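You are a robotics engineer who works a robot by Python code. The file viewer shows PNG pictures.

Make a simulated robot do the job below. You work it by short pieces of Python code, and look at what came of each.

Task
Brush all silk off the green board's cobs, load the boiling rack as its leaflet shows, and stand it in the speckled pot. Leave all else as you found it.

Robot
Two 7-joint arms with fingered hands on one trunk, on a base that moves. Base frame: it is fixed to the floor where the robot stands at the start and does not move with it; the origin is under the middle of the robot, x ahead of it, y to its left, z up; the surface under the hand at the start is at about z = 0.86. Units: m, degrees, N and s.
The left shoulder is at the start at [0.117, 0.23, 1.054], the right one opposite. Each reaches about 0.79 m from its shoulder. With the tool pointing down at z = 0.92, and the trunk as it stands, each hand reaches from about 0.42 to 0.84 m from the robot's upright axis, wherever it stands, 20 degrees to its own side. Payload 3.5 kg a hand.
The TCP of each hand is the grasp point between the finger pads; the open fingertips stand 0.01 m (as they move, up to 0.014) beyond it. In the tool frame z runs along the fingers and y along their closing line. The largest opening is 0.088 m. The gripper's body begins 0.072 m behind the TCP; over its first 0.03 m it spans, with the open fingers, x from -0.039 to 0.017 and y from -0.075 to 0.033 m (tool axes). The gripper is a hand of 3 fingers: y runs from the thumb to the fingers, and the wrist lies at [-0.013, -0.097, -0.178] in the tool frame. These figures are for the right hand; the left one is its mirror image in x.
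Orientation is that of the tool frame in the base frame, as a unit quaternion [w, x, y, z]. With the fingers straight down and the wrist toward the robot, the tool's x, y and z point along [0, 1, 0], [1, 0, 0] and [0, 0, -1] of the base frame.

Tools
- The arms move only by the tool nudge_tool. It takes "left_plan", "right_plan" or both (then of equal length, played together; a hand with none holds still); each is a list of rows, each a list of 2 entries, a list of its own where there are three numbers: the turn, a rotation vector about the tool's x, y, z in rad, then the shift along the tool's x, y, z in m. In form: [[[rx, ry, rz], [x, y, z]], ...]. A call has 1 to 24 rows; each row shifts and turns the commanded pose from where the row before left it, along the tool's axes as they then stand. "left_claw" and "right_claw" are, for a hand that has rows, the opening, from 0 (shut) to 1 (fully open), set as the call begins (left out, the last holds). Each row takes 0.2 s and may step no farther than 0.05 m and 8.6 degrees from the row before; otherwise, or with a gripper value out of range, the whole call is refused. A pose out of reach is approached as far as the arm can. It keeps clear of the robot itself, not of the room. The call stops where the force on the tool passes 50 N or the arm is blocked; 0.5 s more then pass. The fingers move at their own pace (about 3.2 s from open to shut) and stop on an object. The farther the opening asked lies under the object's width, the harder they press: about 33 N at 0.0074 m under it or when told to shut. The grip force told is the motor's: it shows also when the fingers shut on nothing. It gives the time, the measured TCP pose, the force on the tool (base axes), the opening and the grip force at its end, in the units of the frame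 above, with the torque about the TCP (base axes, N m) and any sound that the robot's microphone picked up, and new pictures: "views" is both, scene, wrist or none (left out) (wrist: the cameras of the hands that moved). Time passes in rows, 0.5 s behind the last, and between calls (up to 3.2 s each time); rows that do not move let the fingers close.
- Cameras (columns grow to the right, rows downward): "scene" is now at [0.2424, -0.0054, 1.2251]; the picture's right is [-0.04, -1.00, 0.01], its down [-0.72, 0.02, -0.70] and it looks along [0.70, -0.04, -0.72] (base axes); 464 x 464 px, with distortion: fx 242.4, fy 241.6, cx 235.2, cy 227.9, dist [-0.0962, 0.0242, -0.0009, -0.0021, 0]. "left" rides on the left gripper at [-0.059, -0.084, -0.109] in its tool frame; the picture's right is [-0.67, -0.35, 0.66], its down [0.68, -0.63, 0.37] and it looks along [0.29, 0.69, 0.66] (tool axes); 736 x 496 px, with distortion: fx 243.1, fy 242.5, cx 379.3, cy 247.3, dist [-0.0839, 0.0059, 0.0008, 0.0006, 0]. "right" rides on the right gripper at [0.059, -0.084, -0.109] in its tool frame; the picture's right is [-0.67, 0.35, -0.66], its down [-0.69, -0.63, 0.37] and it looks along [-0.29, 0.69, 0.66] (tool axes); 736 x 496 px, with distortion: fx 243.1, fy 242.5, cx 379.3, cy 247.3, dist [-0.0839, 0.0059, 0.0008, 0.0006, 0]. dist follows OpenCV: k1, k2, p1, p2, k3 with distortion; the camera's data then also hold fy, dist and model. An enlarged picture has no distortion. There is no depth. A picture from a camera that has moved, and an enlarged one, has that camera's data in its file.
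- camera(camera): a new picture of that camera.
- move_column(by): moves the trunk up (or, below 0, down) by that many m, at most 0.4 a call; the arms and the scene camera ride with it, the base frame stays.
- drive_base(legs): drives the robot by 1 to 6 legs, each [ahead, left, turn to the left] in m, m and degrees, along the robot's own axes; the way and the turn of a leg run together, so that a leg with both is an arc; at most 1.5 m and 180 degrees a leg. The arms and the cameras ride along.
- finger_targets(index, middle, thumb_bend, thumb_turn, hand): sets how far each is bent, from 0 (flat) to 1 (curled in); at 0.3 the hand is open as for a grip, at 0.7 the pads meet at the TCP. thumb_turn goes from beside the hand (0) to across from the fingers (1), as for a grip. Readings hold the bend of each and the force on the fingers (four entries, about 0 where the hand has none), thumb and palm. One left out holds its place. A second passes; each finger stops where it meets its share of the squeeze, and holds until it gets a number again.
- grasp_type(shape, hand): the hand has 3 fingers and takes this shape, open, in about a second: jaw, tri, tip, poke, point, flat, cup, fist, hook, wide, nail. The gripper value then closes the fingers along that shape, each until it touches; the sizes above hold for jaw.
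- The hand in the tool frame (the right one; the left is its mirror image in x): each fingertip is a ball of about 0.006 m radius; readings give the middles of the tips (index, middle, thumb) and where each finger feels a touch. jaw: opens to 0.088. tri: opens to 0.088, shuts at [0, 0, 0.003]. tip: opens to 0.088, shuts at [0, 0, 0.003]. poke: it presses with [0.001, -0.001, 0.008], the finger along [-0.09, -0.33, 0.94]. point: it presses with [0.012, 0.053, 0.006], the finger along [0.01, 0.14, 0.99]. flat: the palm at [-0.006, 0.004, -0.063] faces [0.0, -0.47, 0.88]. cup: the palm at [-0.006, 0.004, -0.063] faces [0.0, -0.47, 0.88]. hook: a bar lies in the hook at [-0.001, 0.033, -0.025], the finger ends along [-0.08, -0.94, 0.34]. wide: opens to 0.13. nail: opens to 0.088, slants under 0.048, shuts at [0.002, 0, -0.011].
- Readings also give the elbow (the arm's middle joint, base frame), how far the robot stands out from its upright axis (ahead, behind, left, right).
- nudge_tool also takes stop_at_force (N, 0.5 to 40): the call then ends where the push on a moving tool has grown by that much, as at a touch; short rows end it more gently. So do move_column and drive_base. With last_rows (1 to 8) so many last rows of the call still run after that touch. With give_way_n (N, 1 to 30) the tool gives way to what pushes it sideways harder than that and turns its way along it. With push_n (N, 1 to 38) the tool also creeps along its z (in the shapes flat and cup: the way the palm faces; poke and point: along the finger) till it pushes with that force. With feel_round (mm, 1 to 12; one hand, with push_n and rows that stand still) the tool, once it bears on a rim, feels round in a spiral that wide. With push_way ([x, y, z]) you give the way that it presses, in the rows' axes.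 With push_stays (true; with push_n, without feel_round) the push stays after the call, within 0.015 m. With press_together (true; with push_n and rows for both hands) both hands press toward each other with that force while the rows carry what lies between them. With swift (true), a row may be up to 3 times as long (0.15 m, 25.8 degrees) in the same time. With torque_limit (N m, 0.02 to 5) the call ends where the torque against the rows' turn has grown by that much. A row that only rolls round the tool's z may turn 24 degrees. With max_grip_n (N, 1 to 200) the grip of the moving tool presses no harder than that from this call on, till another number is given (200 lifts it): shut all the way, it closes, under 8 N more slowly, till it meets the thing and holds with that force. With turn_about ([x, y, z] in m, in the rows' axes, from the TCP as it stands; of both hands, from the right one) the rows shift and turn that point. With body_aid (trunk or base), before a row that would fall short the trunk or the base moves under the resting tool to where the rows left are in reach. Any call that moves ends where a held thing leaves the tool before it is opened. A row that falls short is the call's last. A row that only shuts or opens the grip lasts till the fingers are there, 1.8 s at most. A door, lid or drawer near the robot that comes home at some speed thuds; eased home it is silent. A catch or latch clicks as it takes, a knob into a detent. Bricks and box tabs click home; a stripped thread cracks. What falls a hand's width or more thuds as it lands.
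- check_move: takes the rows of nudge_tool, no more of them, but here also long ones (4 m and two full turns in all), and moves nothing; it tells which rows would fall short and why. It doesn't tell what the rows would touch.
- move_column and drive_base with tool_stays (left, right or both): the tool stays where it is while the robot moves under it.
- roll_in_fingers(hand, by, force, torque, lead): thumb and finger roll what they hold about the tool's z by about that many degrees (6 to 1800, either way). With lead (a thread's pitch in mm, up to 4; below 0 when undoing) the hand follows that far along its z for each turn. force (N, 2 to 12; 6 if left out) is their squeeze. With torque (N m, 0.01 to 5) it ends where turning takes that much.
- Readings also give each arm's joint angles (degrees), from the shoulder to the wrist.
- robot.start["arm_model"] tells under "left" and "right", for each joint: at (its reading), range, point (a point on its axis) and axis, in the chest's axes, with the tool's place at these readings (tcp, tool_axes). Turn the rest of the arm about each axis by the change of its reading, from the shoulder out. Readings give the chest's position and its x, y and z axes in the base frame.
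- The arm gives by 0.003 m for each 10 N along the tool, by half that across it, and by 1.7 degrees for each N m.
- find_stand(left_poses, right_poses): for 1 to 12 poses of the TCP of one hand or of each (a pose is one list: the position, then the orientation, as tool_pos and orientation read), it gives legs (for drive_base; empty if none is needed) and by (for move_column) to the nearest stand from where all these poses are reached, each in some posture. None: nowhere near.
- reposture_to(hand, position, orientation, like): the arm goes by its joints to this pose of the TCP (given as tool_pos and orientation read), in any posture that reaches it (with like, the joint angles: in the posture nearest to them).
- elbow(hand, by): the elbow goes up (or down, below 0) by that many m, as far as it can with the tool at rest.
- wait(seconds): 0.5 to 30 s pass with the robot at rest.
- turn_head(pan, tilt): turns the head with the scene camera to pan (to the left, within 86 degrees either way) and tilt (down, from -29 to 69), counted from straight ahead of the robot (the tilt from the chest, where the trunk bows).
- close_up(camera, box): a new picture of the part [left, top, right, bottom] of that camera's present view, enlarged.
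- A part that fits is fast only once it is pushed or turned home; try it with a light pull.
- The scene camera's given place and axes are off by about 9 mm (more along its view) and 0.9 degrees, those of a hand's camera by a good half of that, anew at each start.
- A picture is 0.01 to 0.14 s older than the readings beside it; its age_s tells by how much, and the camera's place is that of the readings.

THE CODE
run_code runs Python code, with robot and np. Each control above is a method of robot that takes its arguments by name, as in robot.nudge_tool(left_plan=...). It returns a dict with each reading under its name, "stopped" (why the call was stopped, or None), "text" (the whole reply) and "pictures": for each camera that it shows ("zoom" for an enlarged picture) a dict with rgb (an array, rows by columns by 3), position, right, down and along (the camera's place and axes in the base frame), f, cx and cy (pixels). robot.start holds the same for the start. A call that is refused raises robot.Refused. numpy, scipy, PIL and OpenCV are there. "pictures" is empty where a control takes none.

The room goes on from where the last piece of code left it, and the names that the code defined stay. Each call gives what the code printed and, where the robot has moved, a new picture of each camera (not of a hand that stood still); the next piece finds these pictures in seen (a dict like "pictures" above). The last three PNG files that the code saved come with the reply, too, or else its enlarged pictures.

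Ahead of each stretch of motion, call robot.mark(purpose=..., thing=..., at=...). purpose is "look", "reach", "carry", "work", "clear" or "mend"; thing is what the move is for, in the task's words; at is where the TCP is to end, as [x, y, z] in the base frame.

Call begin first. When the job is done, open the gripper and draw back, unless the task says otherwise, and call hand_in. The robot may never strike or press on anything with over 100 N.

Request:
begin()

```text
The code runs in /workdir/runs/start0.
t: 0.0
left_tool_pos: [0.4417, 0.1385, 1.1178]
left_orientation: [0.0, 0.706, 0.708, 0.0]
left_contact_force: [0.1, 0.0, -0.1]
left_torque: [0.01, 0.0, -0.03]
left_finger_gap: 0.0876
left_grasp_force: 0.1
left_shape: jaw
left_bend: [0.3, 0.3, 0.3, 0.97]
left_finger forces: [0.0, 0.1, 0.0, 0.0, 0.1, 0.0]
left_fingertips: [[-0.0054, 0.0488, 0.0023], [0.0081, 0.0505, 0.0028], [0.0005, -0.0502, 0.0013]]
left_joint angles: [134.1, 75.2, -65.6, 121.1, 138.5, -119.7, 118.0]
left_elbow: [0.2879, 0.4207, 1.2127]
right_tool_pos: [0.4712, -0.3022, 1.1181]
right_orientation: [-0.002, 0.707, 0.707, 0.001]
right_contact_force: [-0.2, 0.3, 0.6]
right_torque: [0.01, 0.03, 0.0]
right_finger_gap: 0.0875
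right_grasp_force: 0.0
right_shape: jaw
right_bend: [0.3, 0.3, 0.3, 0.97]
right_finger forces: [0.0, 0.0, 0.1, 0.0, 0.0, 0.0]
right_fingertips: [[0.0048, 0.0493, 0.0014], [-0.0095, 0.0496, 0.0033], [0.0003, -0.0496, 0.0009]]
right_joint angles: [104.9, 97.4, -42.2, 114.5, -122.5, 116.4, -172.4]
right_elbow: [0.2132, -0.5027, 1.1456]
trunk travel left (down, up): [-0.124, 0.33]
robot x, y, heading: [0.0038, 0.0, -0.2]
stands out: [0.535, 0.238, 0.485, 0.569]
chest position: [0.0599, -0.0003, 1.038]
chest axes: [[0.9582, 0.0002, -0.2862], [0.0, 1.0, 0.0005], [0.2862, -0.0005, 0.9582]]
head pan, tilt: [-2.6, 29.1]
at 0 s; pictures: scene, right, left
```

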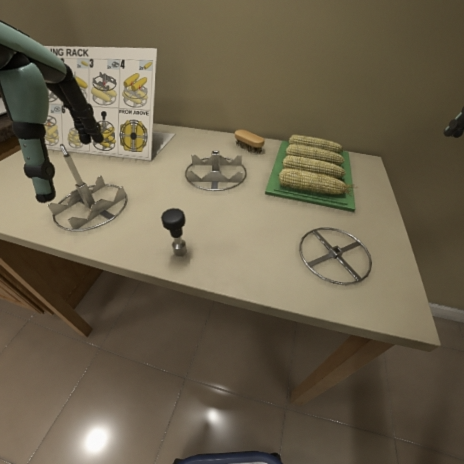

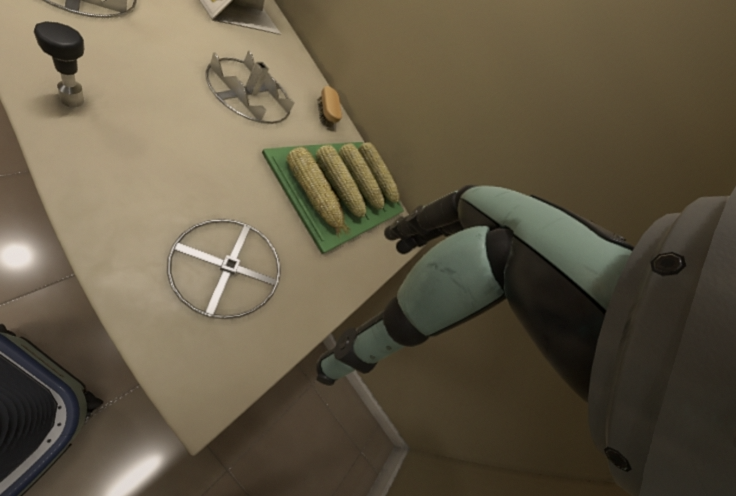

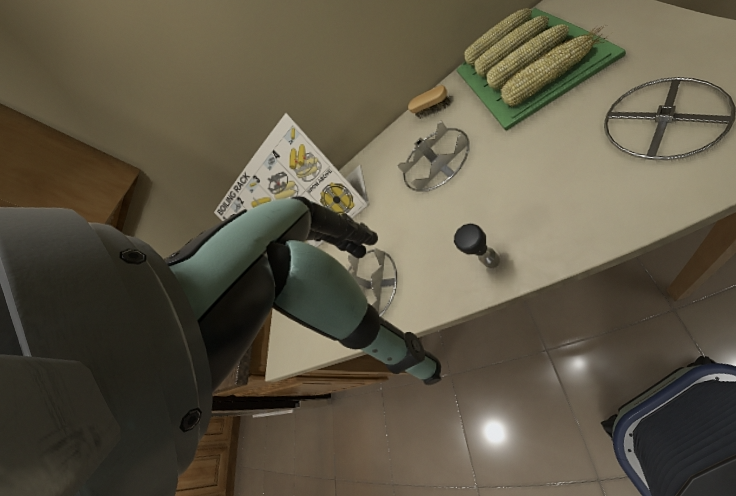

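```python
import numpy as np, cv2, json
from PIL import Image
print(robot.start.keys())
print(json.dumps(robot.start['arm_model'],default=str))
def sv(p,name): Image.fromarray(p['rgb']).save(name)
r=robot.close_up(camera='scene',box=[30,35,170,175]); sv(r['pictures']['zoom'],'a.png'); print(r['text']); print({k:v for k,v in r['pictures']['zoom'].items() if k!='rgb'}, r['pictures']['zoom']['rgb'].shape)
r=robot.close_up(camera='scene',box=[255,115,365,225]); sv(r['pictures']['zoom'],'b.png')
r=robot.close_up(camera='left',box=[205,100,385,250]); sv(r['pictures']['zoom'],'c.png')
print({k:v for k,v in robot.start['pictures']['scene'].items() if k!='rgb'})
```

```text
dict_keys(['stopped', 'text', 't', 'left_tool_pos', 'left_orientation', 'left_contact_force', 'left_torque', 'left_finger_gap', 'left_grasp_force', 'left_shape', 'left_bend', 'left_finger forces', 'left_fingertips', 'left_joint angles', 'left_elbow', 'right_tool_pos', 'right_orientation', 'right_contact_force', 'right_torque', 'right_finger_gap', 'right_grasp_force', 'right_shape', 'right_bend', 'right_finger forces', 'right_fingertips', 'right_joint angles', 'right_elbow', 'trunk travel left (down, up)', 'robot x, y, heading', 'stands out', 'chest position', 'chest axes', 'head pan, tilt', 'pictures', 'arm_model'])
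{"left": {"at": [134.11, 75.2, -65.59, 121.1, 138.52, -119.73, 118.05], "range": [[-66.0, 170.0], [-23.0, 147.0], [-147.0, 147.0], [2.0, 144.0], [-164.0, 164.0], [-164.0, 164.0], [-172.0, 172.0]], "point": [[0.036, 0.1736, 0.0003], [0.0502, 0.231, 0.0326], [0.0843, 0.2944, 0.0871], [0.1717, 0.4219, 0.2334], [0.1878, 0.3401, 0.2809], [0.1939, 0.152, 0.3295], [0.2382, 0.1519, 0.297]], "axis": [[0.0009, -0.9555, -0.295], [-0.6985, -0.2117, 0.6835], [-0.3782, -0.7016, -0.6039], [0.8871, -0.0884, -0.453], [-0.031, 0.9678, -0.2497], [-0.8551, 0.4063, -0.3219], [-0.8069, 0.0008, 0.5907]], "slides": [false, false, false, false, false, false, false], "tcp": [0.338, 0.1391, 0.1872], "tool_axes": [[-0.0003, 1.0, -0.0017], [0.9574, 0.0008, 0.289], [0.289, -0.0016, -0.9573]]}, "right": {"at": [104.91, 97.44, -42.2, 114.53, -122.5, 116.39, -172.39], "range": [[-66.0, 170.0], [-23.0, 147.0], [-147.0, 147.0], [2.0, 144.0], [-164.0, 164.0], [-164.0, 164.0], [-172.0, 172.0]], "point": [[0.0359, -0.1725, 0.0005], [0.0551, -0.2324, 0.0245], [0.0697, -0.3163, 0.0547], [0.1168, -0.5013, 0.1486], [0.1574, -0.4551, 0.2222], [0.2232, -0.3146, 0.3393], [0.2675, -0.3146, 0.3068]], "axis": [[-0.0012, -0.9552, 0.296], [0.2607, -0.2861, -0.9221], [0.1623, -0.9285, 0.334], [-0.8802, 0.0168, 0.4744], [0.3384, 0.723, 0.6023], [0.3356, 0.8582, -0.3883], [0.8066, -0.0001, -0.5911]], "slides": [false, false, false, false, false, false, false], "tcp": [0.3672, -0.3019, 0.197], "tool_axes": [[-0.0001, 1.0, -0.0002], [0.9575, 0.0001, 0.2884], [0.2884, -0.0002, -0.9575]]}}
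2.94 times; it has an f, cx and cy of its own
{'position': array([ 0.2424, -0.0054,  1.2251]), 'right': array([-0.0443, -0.9989,  0.0127]), 'down': array([-0.7154,  0.0228, -0.6983]), 'along': array([ 0.6973, -0.04  , -0.7157]), 'f': 711.8, 'cx': 657.0, 'cy': 621.1, 'age_s': 0.04} (464, 464, 3)
{'position': array([ 0.2424, -0.0054,  1.2251]), 'right': array([-0.0443, -0.9989,  0.0127]), 'down': array([-0.7154,  0.0228, -0.6983]), 'along': array([ 0.6973, -0.04  , -0.7157]), 'f': 242.4, 'cx': 235.2, 'cy': 227.9, 'fy': 241.6, 'dist': array([-0.0962,  0.0242, -0.0009, -0.0021,  0.    ]), 'model': 'radial', 'age_s': 0.04}
at 0 s; pictures: a.png, b.png, c.png
```

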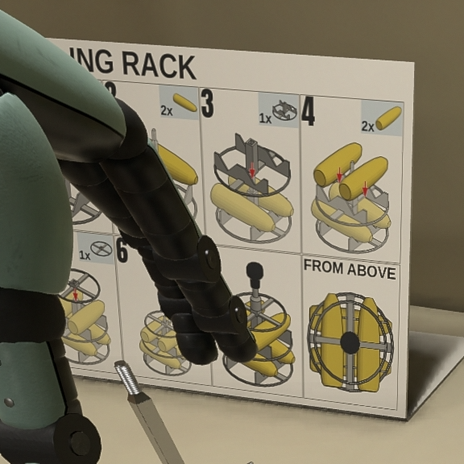

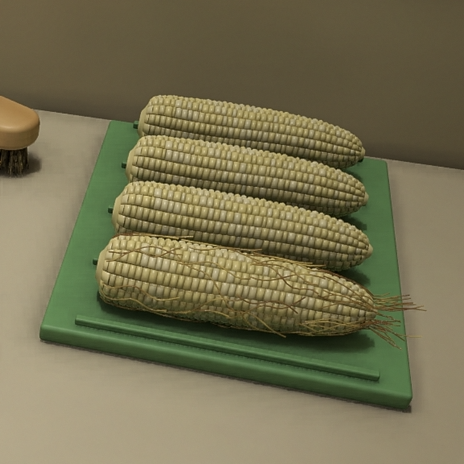

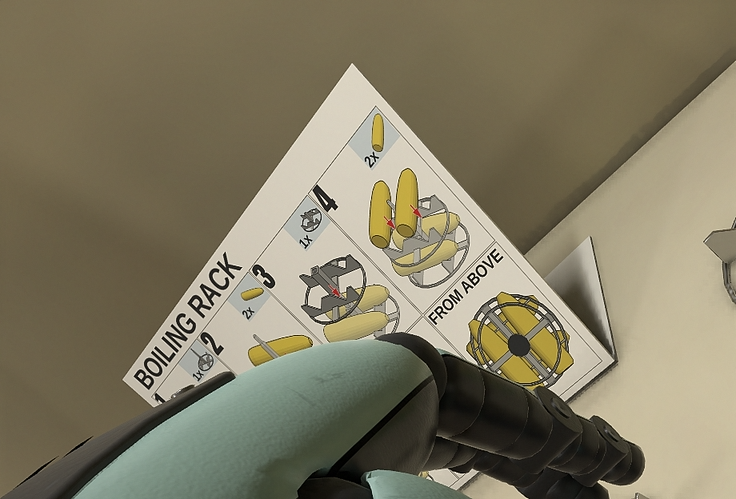

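```python
S0=robot.start['pictures']
def zoom(cam,box,name):
    r=robot.close_up(camera=cam,box=box); p=r['pictures']['zoom']; sv(p,name); return p
Z={}
Z['cobsR']=zoom('right',[250,130,420,255],'a.png')
Z['cobsL']=zoom('left',[450,0,635,130],'b.png')
Z['baseS']=zoom('scene',[38,135,138,235],'c.png')
```

```text
at 0 s; pictures: a.png, b.png, c.png
```

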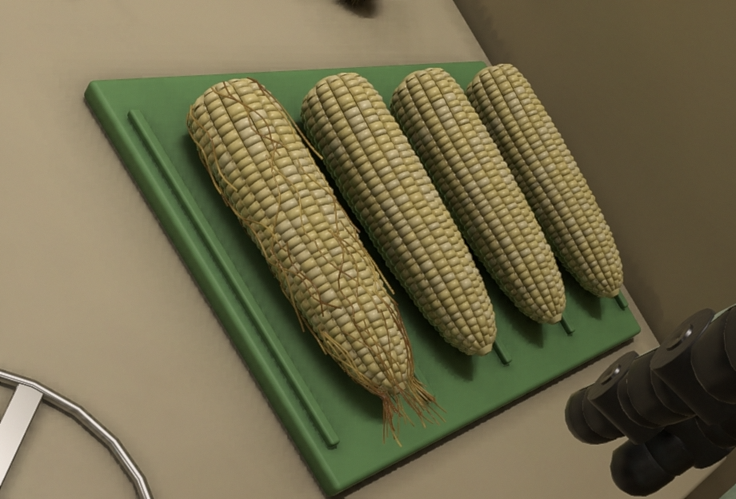

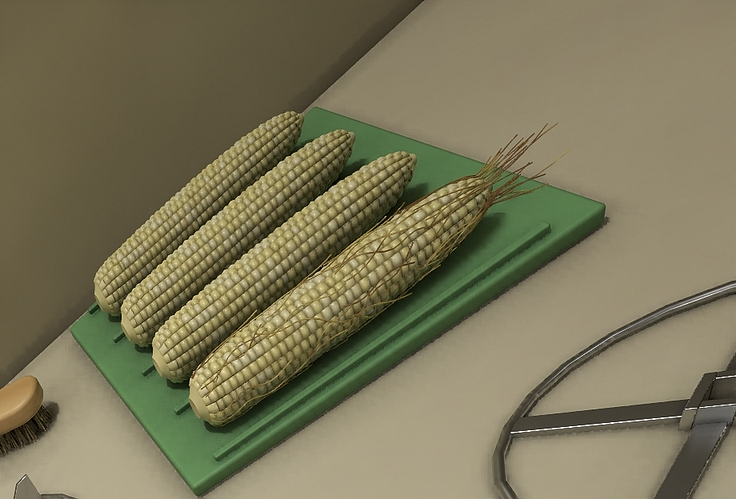

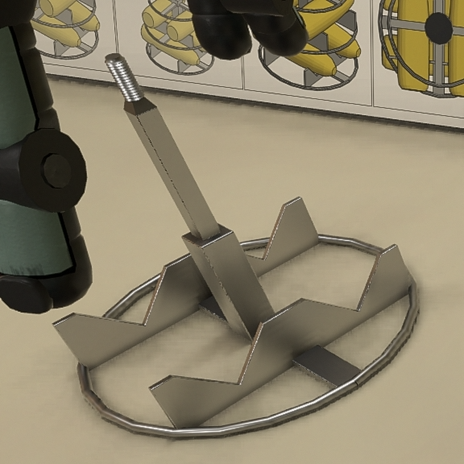

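```python
Z['midS']=zoom('scene',[178,120,268,200],'d.png')
Z['knobS']=zoom('scene',[140,195,210,265],'e.png')
Z['topS']=zoom('scene',[293,215,378,295],'f.png')
```

```text
at 0 s; pictures: d.png, e.png, f.png
```

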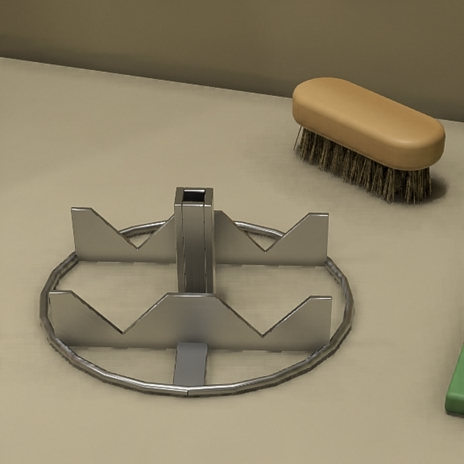

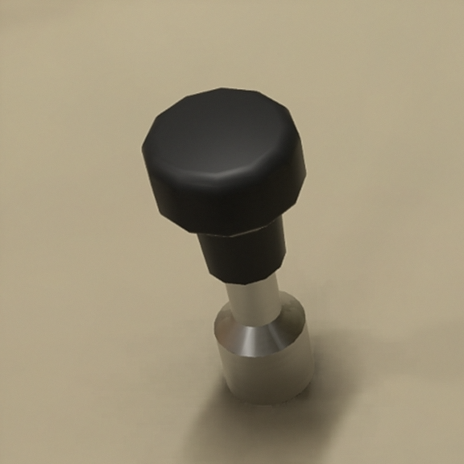

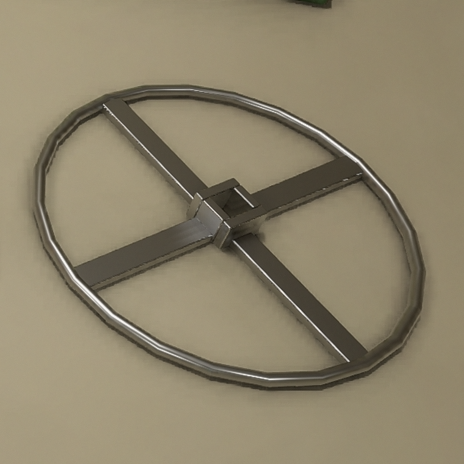

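```python
Z['midR']=zoom('right',[195,40,355,140],'g.png')
Z['midL']=zoom('left',[370,75,520,200],'h.png')
Z['knobR']=zoom('right',[0,10,140,120],'i.png')
```

```text
at 0 s; pictures: g.png, h.png, i.png
```

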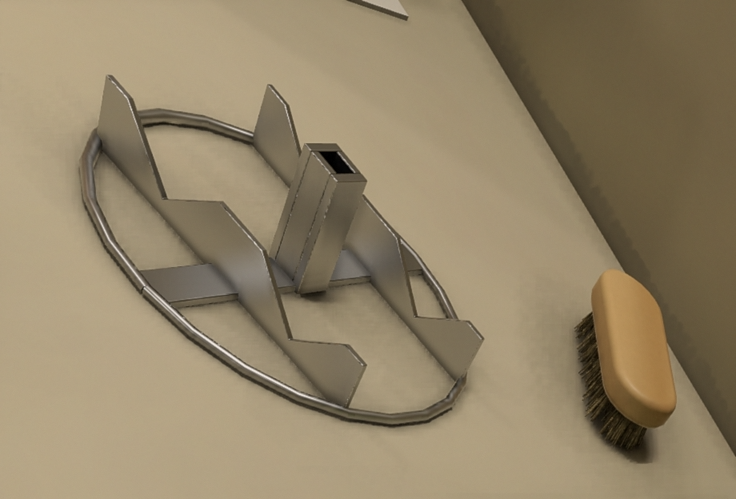

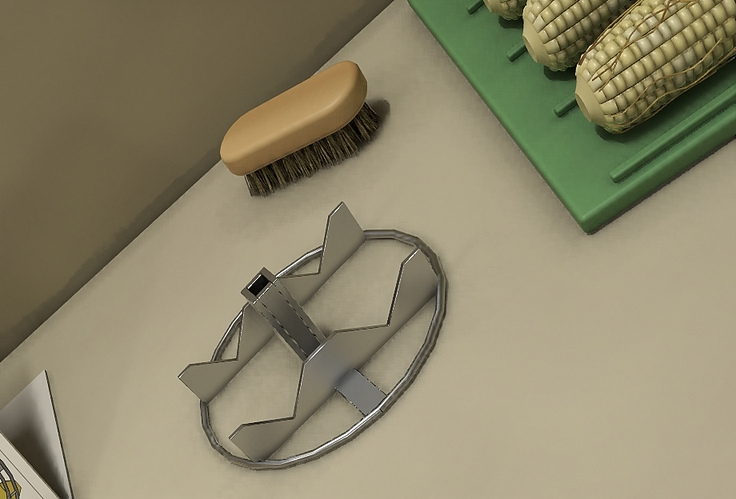

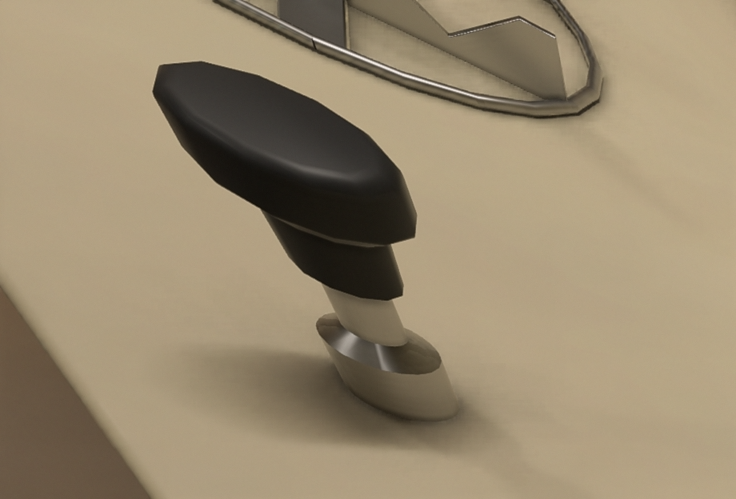

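```python
robot.mark(purpose='look',thing='speckled pot',at=list(robot.start['left_tool_pos']))
r=robot.turn_head(pan=70,tilt=15); print(r['text'])
S1=r['pictures']['scene']
```

```text
t: 1.9
left_tool_pos: [0.4414, 0.1384, 1.1179]
left_orientation: [0.0, 0.706, 0.708, -0.001]
left_contact_force: [0.6, 1.5, -0.4]
left_torque: [0.02, 0.01, -0.01]
left_finger_gap: 0.0876
left_grasp_force: 0.2
left_shape: jaw
left_bend: [0.3, 0.3, 0.3, 0.97]
left_finger forces: [0.1, 0.0, 0.0, 0.1, 0.0, 0.0]
left_fingertips: [[-0.0054, 0.0488, 0.0023], [0.0081, 0.0505, 0.0028], [0.0005, -0.0502, 0.0013]]
left_joint angles: [134.2, 75.2, -65.6, 121.1, 138.7, -119.8, 118.1]
left_elbow: [0.2912, 0.4202, 1.214]
right_tool_pos: [0.4713, -0.3021, 1.1183]
right_orientation: [-0.002, 0.707, 0.707, 0.001]
right_contact_force: [-0.9, 0.1, 0.1]
right_torque: [-0.03, -0.03, 0.01]
right_finger_gap: 0.0876
right_grasp_force: 0.1
right_shape: jaw
right_bend: [0.3, 0.3, 0.3, 0.97]
right_finger forces: [0.0, 0.1, 0.1, 0.0, 0.1, 0.1]
right_fingertips: [[0.0048, 0.0493, 0.0014], [-0.0095, 0.0496, 0.0033], [0.0003, -0.0496, 0.0009]]
right_joint angles: [105.0, 97.4, -42.2, 114.4, -122.5, 116.5, -172.5]
right_elbow: [0.2132, -0.5027, 1.1456]
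trunk travel left (down, up): [-0.124, 0.33]
robot x, y, heading: [0.0038, 0.0, -0.2]
stands out: [0.536, 0.238, 0.485, 0.568]
chest position: [0.0598, -0.0002, 1.038]
chest axes: [[0.9582, 0.0001, -0.2862], [0.0, 1.0, 0.0005], [0.2862, -0.0005, 0.9582]]
head pan, tilt: [69.9, 15.0]
at 2 s; pictures: scene
```

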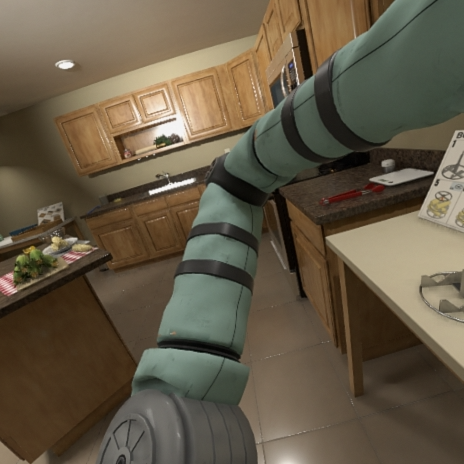

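```python
zoom('scene',[280,120,440,230],'a.png')
zoom('scene',[0,190,130,320],'b.png')
zoom('scene',[384,130,464,240],'c.png')
print({k:v for k,v in S1.items() if k!='rgb'})
```

```text
{'position': array([0.1868, 0.0987, 1.2685]), 'right': array([ 0.9001, -0.3428, -0.269 ]), 'down': array([-0.3615, -0.2427, -0.9002]), 'along': array([ 0.2433,  0.9075, -0.3424]), 'f': 242.4, 'cx': 235.2, 'cy': 227.9, 'fy': 241.6, 'dist': array([-0.0962,  0.0242, -0.0009, -0.0021,  0.    ]), 'model': 'radial', 'age_s': 0.026}
at 2 s; pictures: a.png, b.png, c.png
```

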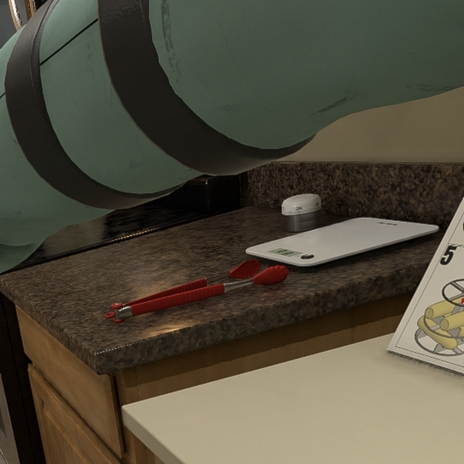

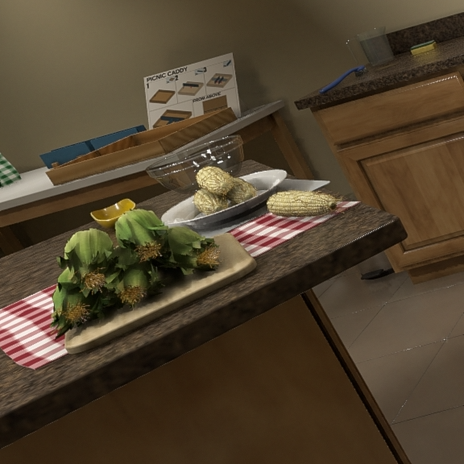

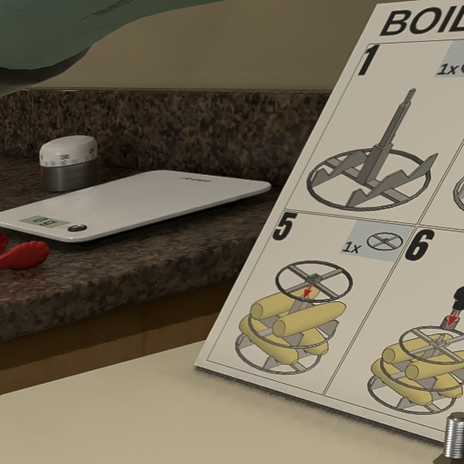

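```python
robot.mark(purpose='look',thing='leaflet',at=list(robot.start['left_tool_pos']))
r=robot.turn_head(pan=40,tilt=22)
S2=r['pictures']['scene']
print({k:v for k,v in S2.items() if k!='rgb'})
```

```text
{'position': array([0.2252, 0.0665, 1.2434]), 'right': array([ 0.6152, -0.7665, -0.1841]), 'down': array([-0.5414, -0.241 , -0.8055]), 'along': array([ 0.5731,  0.5952, -0.5633]), 'f': 242.4, 'cx': 235.2, 'cy': 227.9, 'fy': 241.6, 'dist': array([-0.0962,  0.0242, -0.0009, -0.0021,  0.    ]), 'model': 'radial', 'age_s': 0.045}
at 3 s; pictures: scene
```

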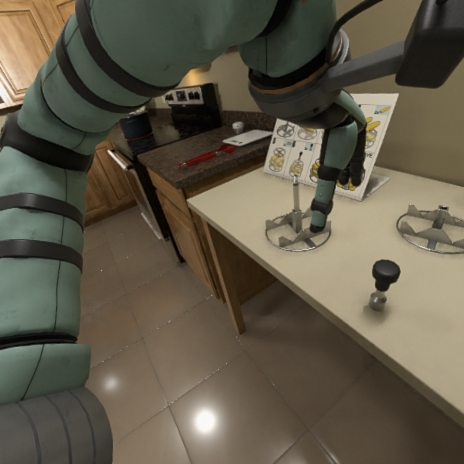

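```python
Z['pot2']=zoom('scene',[105,80,225,170],'a.png')
Z['leaf2']=zoom('scene',[258,110,338,190],'b.png')
Z['base2']=zoom('scene',[258,170,343,255],'c.png')
```

```text
at 3 s; pictures: a.png, b.png, c.png
```

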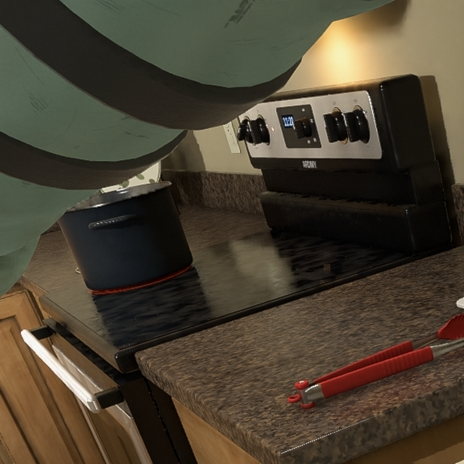

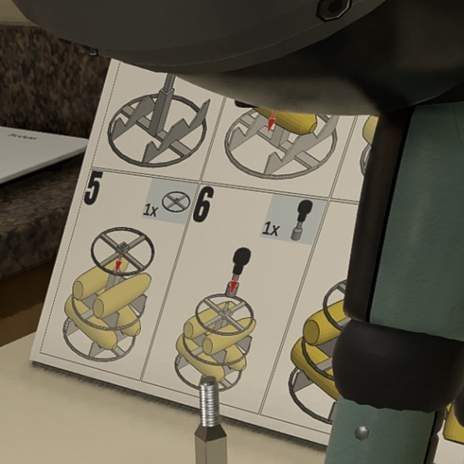

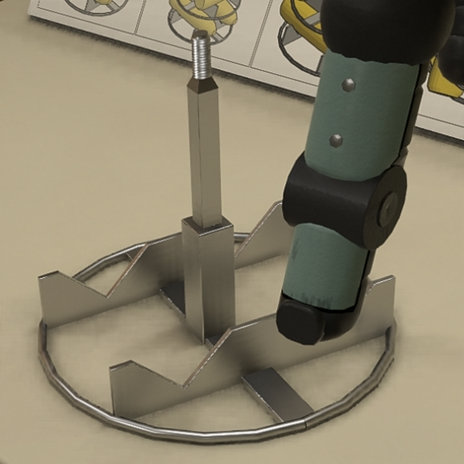

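```python
from scipy.spatial.transform import Rotation as Rot
from scipy.optimize import least_squares
np.set_printoptions(precision=4,suppress=True,linewidth=160)
def ray(p,u,v):
    if 'dist' in p and p['dist'] is not None:
        K=np.array([[p['f'],0,p['cx']],[0,p.get('fy',p['f']),p['cy']],[0,0,1]])
        x,y=cv2.undistortPointsIter(np.array([[[u,v]]],float),K,np.array(p['dist'],float),None,None,(3,100,1e-10))[0,0]
    else: x,y=(u-p['cx'])/p['f'],(v-p['cy'])/p['f']
    d=p['along']+x*p['right']+y*p['down']; return np.array(p['position']),d/np.linalg.norm(d)
def onz(p,u,v,z):
    o,d=ray(p,u,v); return o+d*(z-o[2])/d[2]
def tri(obs):
    A=np.zeros((3,3));b=np.zeros(3);L=[]
    for p,u,v in obs:
        o,d=ray(p,u,v);M=np.eye(3)-np.outer(d,d);A+=M;b+=M@o;L.append((o,M))
    X=np.linalg.solve(A,b); return X,np.array([np.linalg.norm(M@(X-o)) for o,M in L])
def proj(p,X):
    X=np.atleast_2d(X)-p['position'];z=X@p['along'];x=X@p['right']/z;y=X@p['down']/z
    if 'dist' in p and p['dist'] is not None:
        k1,k2,p1,p2,k3=p['dist'];r2=x*x+y*y;k=1+k1*r2+k2*r2**2
        x,y=x*k+2*p1*x*y+p2*(r2+2*x*x),y*k+p1*(r2+2*y*y)+2*p2*x*y
    return np.c_[p['cx']+p['f']*x,p['cy']+p.get('fy',p['f'])*y]
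print('sleeve top',tri([(Z['midS'],195,196),(Z['midR'],335,162),(Z['midL'],258,285)]))
print('V1 near left',tri([(Z['midS'],123,333),(Z['midR'],164,199),(Z['midL'],294,418)]))
print('V2 near right',tri([(Z['midS'],263,335),(Z['midR'],291,340),(Z['midL'],388,325)]))
print('ring seam',tri([(Z['midS'],188,392),(Z['midR'],145,290),(Z['midL'],380,410)]))
print('board near-left',tri([(Z['cobsR'],90,82),(Z['cobsL'],197,490)]))
print('board near-right',tri([(Z['cobsR'],337,490),(Z['cobsL'],605,205)]))
s=S0['scene']
for n,uv in dict(edgeL=(0,233),edgeR=(440,345),backR=(381,156),backL=(160,124),wheel=(336,254),knob=(180,251),base=(90,207),mid=(216,175),brush=(249,148)).items(): print(n,onz(s,*uv,0.86))
robot.mark(purpose='look',thing="green board's cobs",at=list(robot.start['left_tool_pos']))
r=robot.turn_head(pan=-8,tilt=25)
S3=r['pictures']['scene']
print({k:v for k,v in S3.items() if k!='rgb'})
```

```text
sleeve top (array([0.8125, 0.0154, 0.9257]), array([0.0054, 0.0082, 0.0029]))
V1 near left (array([0.7722, 0.0534, 0.8721]), array([0.0051, 0.0083, 0.0035]))
V2 near right (array([ 0.7692, -0.0175,  0.8714]), array([0.0049, 0.0079, 0.0034]))
ring seam (array([0.7297, 0.0203, 0.8667]), array([0.0053, 0.0081, 0.003 ]))
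board near-left (array([ 0.7121, -0.1043,  0.8771]), array([0.0062, 0.0062]))
board near-right (array([ 0.644, -0.307,  0.875]), array([0.0035, 0.0035]))
edgeL [0.5982 0.4854 0.86  ]
edgeR [ 0.3368 -0.3286  0.86  ]
backR [ 0.9058 -0.5087  0.86  ]
backL [1.1515 0.231  0.86  ]
wheel [ 0.5204 -0.2194  0.86  ]
knob [0.5391 0.0832 0.86  ]
base [0.6775 0.3118 0.86  ]
mid [0.7987 0.0169 0.86  ]
brush [ 0.9501 -0.0852  0.86  ]
{'position': array([ 0.2454, -0.0152,  1.232 ]), 'right': array([-0.134 , -0.9902,  0.0395]), 'down': array([-0.6594,  0.0593, -0.7495]), 'along': array([ 0.7398, -0.1264, -0.6608]), 'f': 242.4, 'cx': 235.2, 'cy': 227.9, 'fy': 241.6, 'dist': array([-0.0962,  0.0242, -0.0009, -0.0021,  0.    ]), 'model': 'radial', 'age_s': 0.041}
at 5 s; pictures: scene
```

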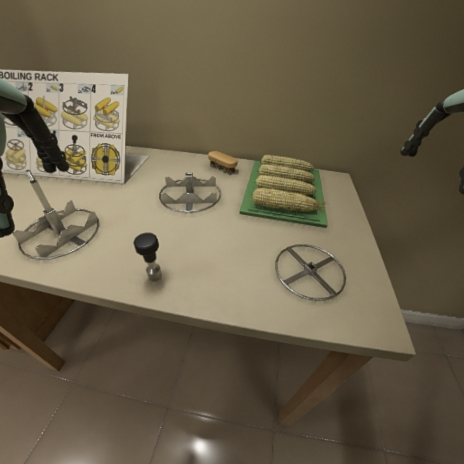

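```python
Z['leaf3']=zoom('scene',[10,70,130,190],'a.png')
Z['cobs3']=zoom('scene',[236,140,336,240],'b.png')
Z['base3']=zoom('scene',[10,165,110,265],'c.png')
```

```text
at 5 s; pictures: a.png, b.png, c.png
```

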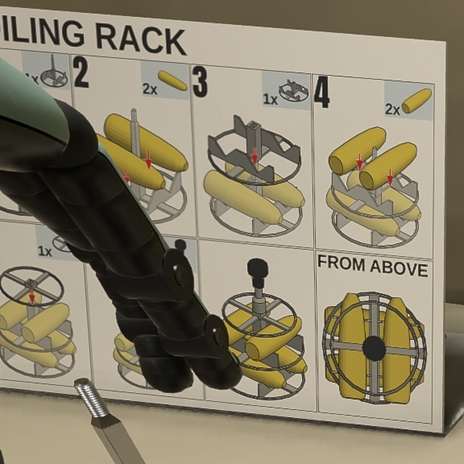

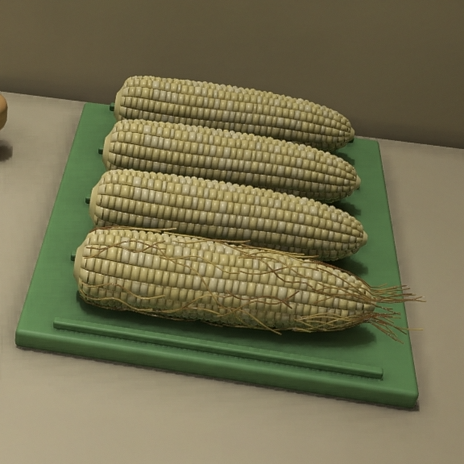

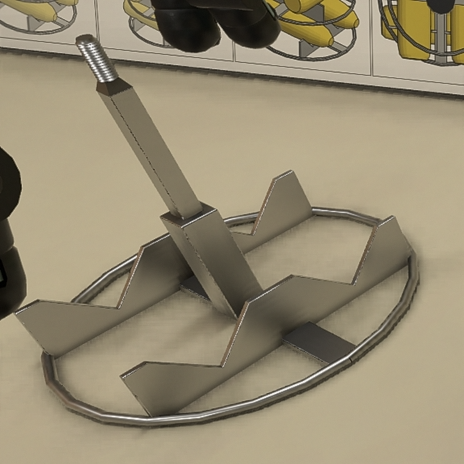

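```python
Z['top3']=zoom('scene',[270,232,350,312],'d.png')
Z['topR']=zoom('right',[150,212,300,325],'e.png')
Z['topL']=zoom('left',[596,68,736,168],'f.png')
```

```text
at 5 s; pictures: d.png, e.png, f.png
```

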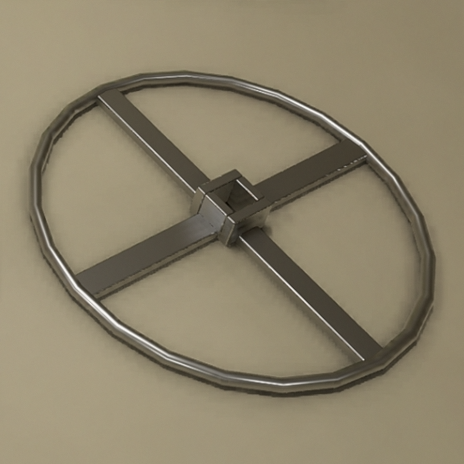

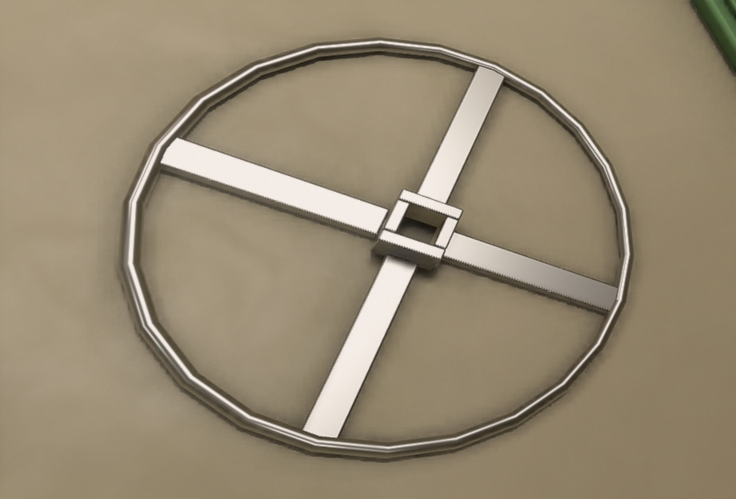

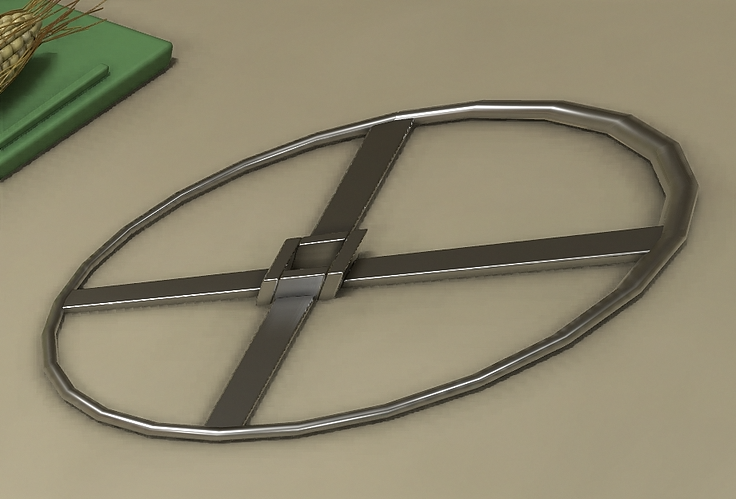

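```python
for k in Z: Z[k]['cam']='right' if k.endswith('R') else 'left' if k.endswith('L') else 'scene'
for k in S0: S0[k]['cam']=k
for s_ in (S1,S2,S3): s_['cam']='scene'
for n,pts in dict(top3=[(236,169),(270,201),(233,222),(197,189)],topR=[(404,190),(462,210),(442,257),(380,237)],topL=[(288,239),(367,229),(343,272),(264,280)]).items():
    print(n,[onz(Z[n],*p,0.872)[:2] for p in pts])
for n,pts in dict(top3=[(103,93),(365,147),(378,358),(80,290)],topR=[(490,67),(618,300),(320,437),(168,152)],topL=[(62,298),(393,121),(660,238),(224,427)]).items():
    print(n,[onz(Z[n],*p,0.865)[:2] for p in pts])
```

```text
top3 [array([ 0.5332, -0.2231]), array([ 0.5179, -0.2296]), array([ 0.5103, -0.213 ]), array([ 0.5257, -0.2057])]
topR [array([ 0.5337, -0.2025]), array([ 0.5406, -0.2194]), array([ 0.5242, -0.2263]), array([ 0.5172, -0.209 ])]
topL [array([ 0.5334, -0.2248]), array([ 0.5168, -0.2315]), array([ 0.51  , -0.2149]), array([ 0.5268, -0.208 ])]
top3 [array([ 0.5807, -0.1897]), array([ 0.5441, -0.2798]), array([ 0.4577, -0.2434]), array([ 0.4934, -0.1548])]
topR [array([ 0.5923, -0.1874]), array([ 0.5538, -0.2794]), array([ 0.4637, -0.2405]), array([ 0.5019, -0.1513])]
topL [array([ 0.5848, -0.193 ]), array([ 0.5463, -0.2801]), array([ 0.4589, -0.2435]), array([ 0.4952, -0.1565])]
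at 5 s; pictures: none, as the robot has not moved
```

```python
CAL={c:np.zeros(6) for c in ('scene','left','right')}
def cor(p,cal=None):
    c=(cal or CAL)[p['cam']]
    R=np.c_[p['right'],p['down'],p['along']]; U,_,Vt=np.linalg.svd(R);R=U@Vt
    q=dict(p); q['position']=p['position']+R@c[:3]; R2=R@Rot.from_rotvec(c[3:]).as_matrix()
    q['right'],q['down'],q['along']=R2.T; return q
OBS={}
def ob(name,**kw):
    OBS.setdefault(name,{}).update(kw)
ob('slv',midS=(195,196),midR=(335,162),midL=(258,285))
ob('mV1',midS=(123,333),midR=(164,199),midL=(294,418))
ob('mV2',midS=(263,335),midR=(291,340),midL=(388,325))
ob('mNL',midS=(50,291),midR=(108,75),midL=(230,437))
ob('mNR',midS=(332,297),midR=(366,366),midL=(430,259))
ob('mFL',midS=(71,208),midR=(270,85),midL=(179,377))
ob('mFR',midS=(328,214),midR=(484,339),midL=(343,202))
ob('mseam',midS=(188,392),midR=(145,290))
ob('h1',top3=(236,169),topS=(234,177),topR=(462,210),topL=(288,239))
ob('h2',top3=(270,201),topS=(267,209),topR=(442,257),topL=(367,229))
ob('h3',top3=(233,222),topS=(229,230),topR=(380,237),topL=(343,272))
ob('h4',top3=(197,189),topS=(195,196),topR=(404,190),topL=(264,280))
ob('ridgeL',cobs3=(55,319),cobsR=(134,111),cobsL=(214,454))
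ob('ridgeR',cobs3=(382,371),cobsR=(335,442),cobsL=(547,224))
ob('bNL',cobs3=(16,333),cobsR=(90,82),cobsL=(197,490))
ob('bNR',cobs3=(417,396),cobsR=(337,490),cobsL=(605,205))
ob('stud',baseS=(113,57),base2=(200,32),base3=(84,39))
ob('bV1',baseS=(239,384),base2=(184,387),base3=(221,367))
ob('bV3',baseS=(144,324),base2=(106,296),base3=(118,307))
ob('bNLc',baseS=(150,388),base2=(109,368),base3=(121,377))
ob('bFLc',baseS=(53,323),base2=(38,277),base3=(15,311))
ob('bseam',baseS=(356,382),base2=(305,424),base3=(352,360))
PRI={'mseam':0.863,'bseam':0.863}
EXTRA=[]
def bundle(verbose=True):
    names=list(OBS); X0=[tri([(cor(Z[k]),*uv) for k,uv in OBS[n].items()])[0] for n in names]
    cams=['scene','left','right']; sig={'scene':np.r_[.004,.004,.007,[np.radians(.55)]*3],'left':np.r_[.0025,.0025,.004,[np.radians(.32)]*3]};sig['right']=sig['left']
    def f(x):
        cal={c:x[6*i:6*i+6] for i,c in enumerate(cams)};res=[cal[c]/sig[c] for c in cams];C={}
        P={n:x[18+3*j:21+3*j] for j,n in enumerate(names)}
        for n in names:
            for k,uv in OBS[n].items():
                if k not in C: C[k]=cor(Z[k],cal)
                res.append((proj(C[k],P[n])[0]-uv)/(1.0+Z[k]['f']*0.0008))
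            if n in PRI: res.append([(P[n][2]-PRI[n])/0.003])
        for e in EXTRA: res.append(e(P,cal))
        return np.concatenate(res)
    s=least_squares(f,np.r_[np.concatenate([CAL[c] for c in cams]),np.concatenate(X0)],x_scale=0.01)
    for i,c in enumerate(cams): CAL[c]=s.x[6*i:6*i+6]; print(c,CAL[c][:3]*1000,np.degrees(CAL[c][3:]))
    P={n:s.x[18+3*j:21+3*j] for j,n in enumerate(names)}
    if verbose:
        for n in names: print(n,P[n],tri([(cor(Z[k]),*uv) for k,uv in OBS[n].items()])[1]*1000)
    print('cost',s.cost,len(s.fun))
    return P
P=bundle()
```

```text
scene [-2.9905 -0.4266 -4.079 ] [ 0.2788  0.547  -0.361 ]
left [-1.9839 -0.3447 -4.3555] [-0.0631 -0.0928 -0.198 ]
right [-0.4632  4.437   1.3538] [-0.1745 -0.0881 -0.6048]
slv [0.8135 0.0145 0.9244] [0.7007 0.6274 1.1206]
mV1 [0.7735 0.0524 0.8697] [0.2829 0.3112 0.519 ]
mV2 [ 0.7702 -0.0193  0.8698] [0.1396 0.4366 0.4021]
mNL [0.7749 0.0863 0.8939] [0.5092 0.3758 0.8697]
mNR [ 0.7668 -0.0538  0.8916] [2.4279 2.9508 5.2999]
mFL [0.8604 0.0827 0.8922] [0.5128 0.394  0.7566]
mFR [ 0.8533 -0.0579  0.8926] [0.6639 0.1842 0.748 ]
mseam [0.7305 0.0188 0.8642] [0.2545 0.2545]
h1 [ 0.5329 -0.2249  0.8767] [0.4303 0.2261 0.1537 0.3709]
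h2 [ 0.5166 -0.2316  0.8772] [0.261  0.3745 0.1716 0.6   ]
h3 [ 0.5095 -0.215   0.8765] [0.4443 0.7933 0.4567 0.0685]
h4 [ 0.5263 -0.2085  0.8756] [0.1878 0.6515 0.213  0.6262]
ridgeL [ 0.7161 -0.1283  0.8792] [0.2651 1.0818 1.3199]
ridgeR [ 0.6579 -0.2951  0.8794] [0.2559 0.2744 0.2518]
bNL [ 0.7137 -0.1068  0.8723] [0.4166 0.8008 1.0913]
bNR [ 0.6435 -0.3109  0.8736] [0.6467 0.6514 0.8961]
stud [0.6865 0.3116 1.0146] [0.1858 0.3454 0.32  ]
bV1 [0.6292 0.2956 0.8679] [0.2422 0.0318 0.22  ]
bV3 [0.6822 0.3675 0.8645] [0.0784 0.2921 0.2805]
bNLc [0.6042 0.3184 0.889 ] [0.2616 0.0922 0.1764]
bFLc [0.6543 0.3882 0.8886] [0.2034 0.5881 0.4016]
bseam [0.6354 0.2406 0.862 ] [0.5379 0.0126 0.5383]
cost 45.11698009235348 158
at 5 s; pictures: none, as the robot has not moved
```

```python
del OBS['mNR']['midL']
P=bundle(False)
def T(**kw): return tri([(cor(Z[k]),*uv) for k,uv in kw.items()])
print('tips',T(cobs3=(366,237),cobsL=(415,157),cobsR=(486,350)),T(cobs3=(359,182),cobsL=(353,133),cobsR=(558,318)),T(cobs3=(354,134),cobsL=(303,114),cobsR=(616,293)),T(cobs3=(374,303),cobsL=(490,185),cobsR=(397,385)),sep='\n')
for a,b in zip([(76,265),(91,203),(104,149),(115,103)],[(198,404),(160,362),(128,328),(100,298)]): print('butt',T(cobs3=a,cobsL=b))
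for a,b in zip([(72,256),(86,199),(99,150),(110,105)],[(175,411),(143,373),(114,339),(88,309)]): print('ridge',T(cobs3=a,cobsL=b))
def zoom(cam,box,name,key=None):
    r=robot.close_up(camera=cam,box=[int(b) for b in box]); p=r['pictures']['zoom']; p['cam']=cam
    if name: sv(p,name)
    if key: Z[key]=p
    return p
zoom('scene',[200,140,246,186],'a.png','brS');zoom('right',[296,82,370,132],'b.png','brR');zoom('left',[398,78,468,125],'c.png','brL');
```

```text
scene [-3.3356 -0.0686 -4.3047] [ 0.3322  0.5701 -0.352 ]
left [-1.4088 -0.6575 -3.9451] [-0.1339 -0.0902 -0.2357]
right [-0.0111  4.1285  0.6287] [-0.215  -0.0357 -0.6322]
cost 15.671868548330888 156
tips
(array([ 0.759 , -0.3226,  0.898 ]), array([0.0005, 0.0005, 0.0003]))
(array([ 0.8261, -0.3461,  0.8975]), array([0.0012, 0.0008, 0.0006]))
(array([ 0.8915, -0.3693,  0.8973]), array([0.0013, 0.0009, 0.0005]))
(array([ 0.6915, -0.2979,  0.9   ]), array([0.0004, 0.0007, 0.0009]))
butt (array([ 0.7426, -0.1439,  0.8985]), array([0.0016, 0.0016]))
butt (array([ 0.8059, -0.1654,  0.9004]), array([0.0019, 0.0019]))
butt (array([ 0.8689, -0.1866,  0.902 ]), array([0.0013, 0.0013]))
butt (array([ 0.933 , -0.2081,  0.903 ]), array([0.0014, 0.0014]))
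ridge (array([ 0.7861, -0.1519,  0.8746]), array([0.0007, 0.0007]))
ridge (array([ 0.8464, -0.1724,  0.8779]), array([0.0005, 0.0005]))
ridge (array([ 0.9134, -0.1955,  0.8774]), array([0.0011, 0.0011]))
ridge (array([ 0.9798, -0.2178,  0.8789]), array([0.0014, 0.0014]))
at 5 s; pictures: a.png, b.png, c.png
```

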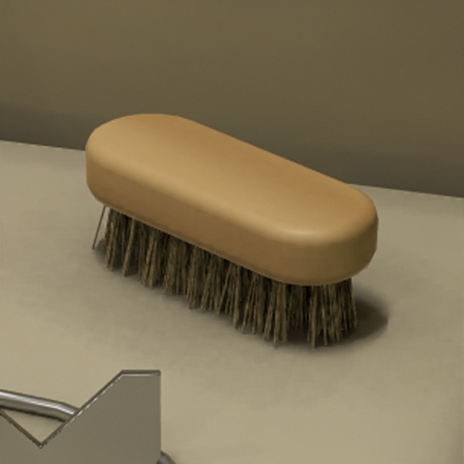

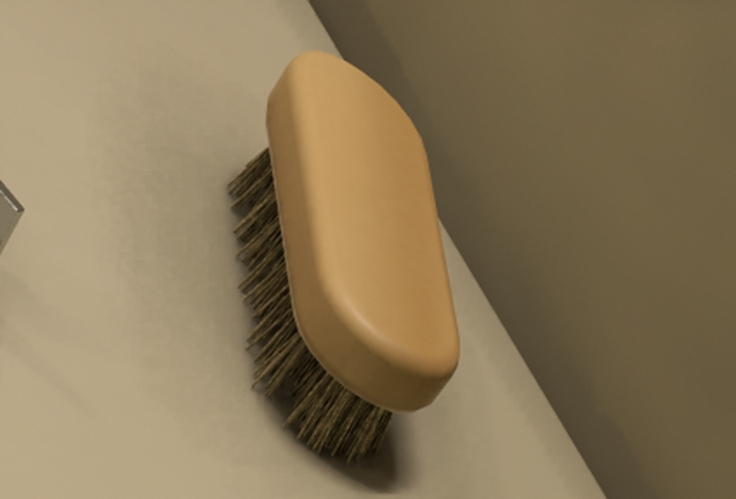

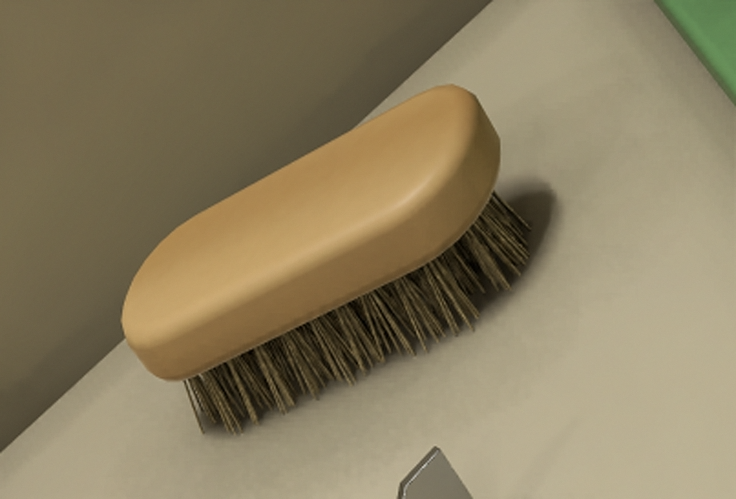

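```python
from scipy.spatial import ConvexHull
def hull_dist(pts2,q):
    h=ConvexHull(pts2); return (np.array(q)@h.equations[:,:2].T+h.equations[:,2]).max(1)
def stadium(x):
    cx,cy,yaw,L,W,z0,z1=x; a=np.linspace(-np.pi/2,np.pi/2,25);out=[]
    for z,ins in ((z0,0.002),(z0+.002,0),(z1-.003,0),(z1-0.001,0.001),(z1,0.003)):
        r=W/2-ins; h=np.c_[L/2-W/2+r*np.cos(a),r*np.sin(a)]; p=np.r_[h,-h]
        out.append(np.c_[p@np.array([[np.cos(yaw),np.sin(yaw)],[-np.sin(yaw),np.cos(yaw)]])+[cx,cy],np.full(len(p),z)])
    return np.concatenate(out)
sil=dict(brS=[(85,150),(95,129),(118,117),(150,113),(185,119),(270,154),(355,188),(375,207),(378,240),(368,265),(345,280),(312,286),(280,282),(190,243),(105,205),(88,188)],
 brR=[(303,52),(325,53),(362,73),(405,112),(425,150),(442,250),(459,350),(456,375),(432,404),(408,412),(365,399),(322,366),(296,322),(282,225),(267,125),(268,98),(288,65)],
 brL=[(122,318),(133,283),(162,242),(195,214),(300,158),(410,98),(447,85),(473,93),(499,138),(498,180),(470,225),(430,258),(310,320),(190,378),(165,380),(143,368)])
f=lambda x:np.concatenate([hull_dist(proj(cor(Z[k]),stadium(x)),q) for k,q in sil.items()])
s=least_squares(f,[0.93,-0.08,0.9,0.1,0.035,0.88,0.9],x_scale=0.01); BR=s.x; print(BR,np.degrees(BR[2]),np.abs(s.fun).max())
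U=np.array([np.cos(np.radians(-19.2)),np.sin(np.radians(-19.2)),0]);V=np.array([-U[1],U[0],0]);EZ=np.array([0,0,1.])
print(np.degrees(np.arctan2(*(P['ridgeL']-P['ridgeR'])[[1,0]])))
def uv(X): X=np.array(X); return np.stack([X@U,X@V,X[...,2]],-1)
def W(u,v,z): return u*U+v*V+z*EZ
for n in ('ridgeL','ridgeR','bNL','bNR','stud','slv','h1'): print(n,uv(P[n]))
for X in ([0.6915,-0.2979,0.9],[0.759,-0.3226,0.898],[0.8261,-0.3461,0.8975],[0.8915,-0.3693,0.8973],[0.7426,-0.1439,0.8985],[0.8059,-0.1654,0.9]): print(uv(X))
# cob profile
PROF=np.array([[0,.6],[0.02,.8],[.06,.95],[.12,1],[.35,1],[.55,.96],[.7,.9],[.8,.82],[.9,.63],[.96,.42],[1,.15]])
def cobpts(b,t,R,n=32):
    a=(t-b)/np.linalg.norm(t-b);e1=np.cross(a,EZ);e1/=np.linalg.norm(e1);e2=np.cross(a,e1);th=np.linspace(0,2*np.pi,n,endpoint=False)
    return np.concatenate([b+s*(t-b)+R*k*(np.outer(np.cos(th),e1)+np.outer(np.sin(th),e2)) for s,k in PROF])
def draw(p,items,name,scale=1):
    im=cv2.resize(p['rgb'],None,fx=scale,fy=scale,interpolation=cv2.INTER_CUBIC);q=cor(p)
    for kind,X in items:
        x=(proj(q,np.array(X))+.5)*scale-.5
        if kind=='hull': x=x[ConvexHull(x).vertices]
        if kind=='pts':
            for a in x: cv2.circle(im,tuple((a*16).astype(int)),32,(255,0,0),-1,cv2.LINE_AA,4)
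        else: cv2.polylines(im,[(x*16).astype(np.int32)],kind!='line',(255,0,0),1,cv2.LINE_AA,4)
    Image.fromarray(im).save(name)
it=[('hull',cobpts(W(0.7525+0.0705*i,0.110,0.898),W(0.7525+0.0705*i,-0.055,0.898),0.024)) for i in range(4)]
draw(Z['cobs3'],it,'a.png',2);draw(Z['cobsR'],it,'b.png');draw(Z['cobsL'],it,'c.png')
```

```text
[ 0.9656 -0.0893  0.7416  0.068  -0.0288  0.8819  0.9029] 42.49032695146 10.364826549947452
70.94381018597733
ridgeL [0.7192 0.1145 0.8788]
ridgeR [ 0.7197 -0.0627  0.8784]
bNL [0.7098 0.134  0.8719]
bNR [ 0.7113 -0.0823  0.8725]
stud [0.5451 0.5192 1.0152]
slv [0.764  0.2815 0.9241]
h1 [ 0.5777 -0.0373  0.8762]
[ 0.751  -0.0539  0.9   ]
[ 0.8229 -0.055   0.898 ]
[ 0.894  -0.0552  0.8975]
[ 0.9634 -0.0556  0.8973]
[0.7486 0.1083 0.8985]
[0.8155 0.1088 0.9   ]
at 5 s; pictures: a.png, b.png, c.png
```

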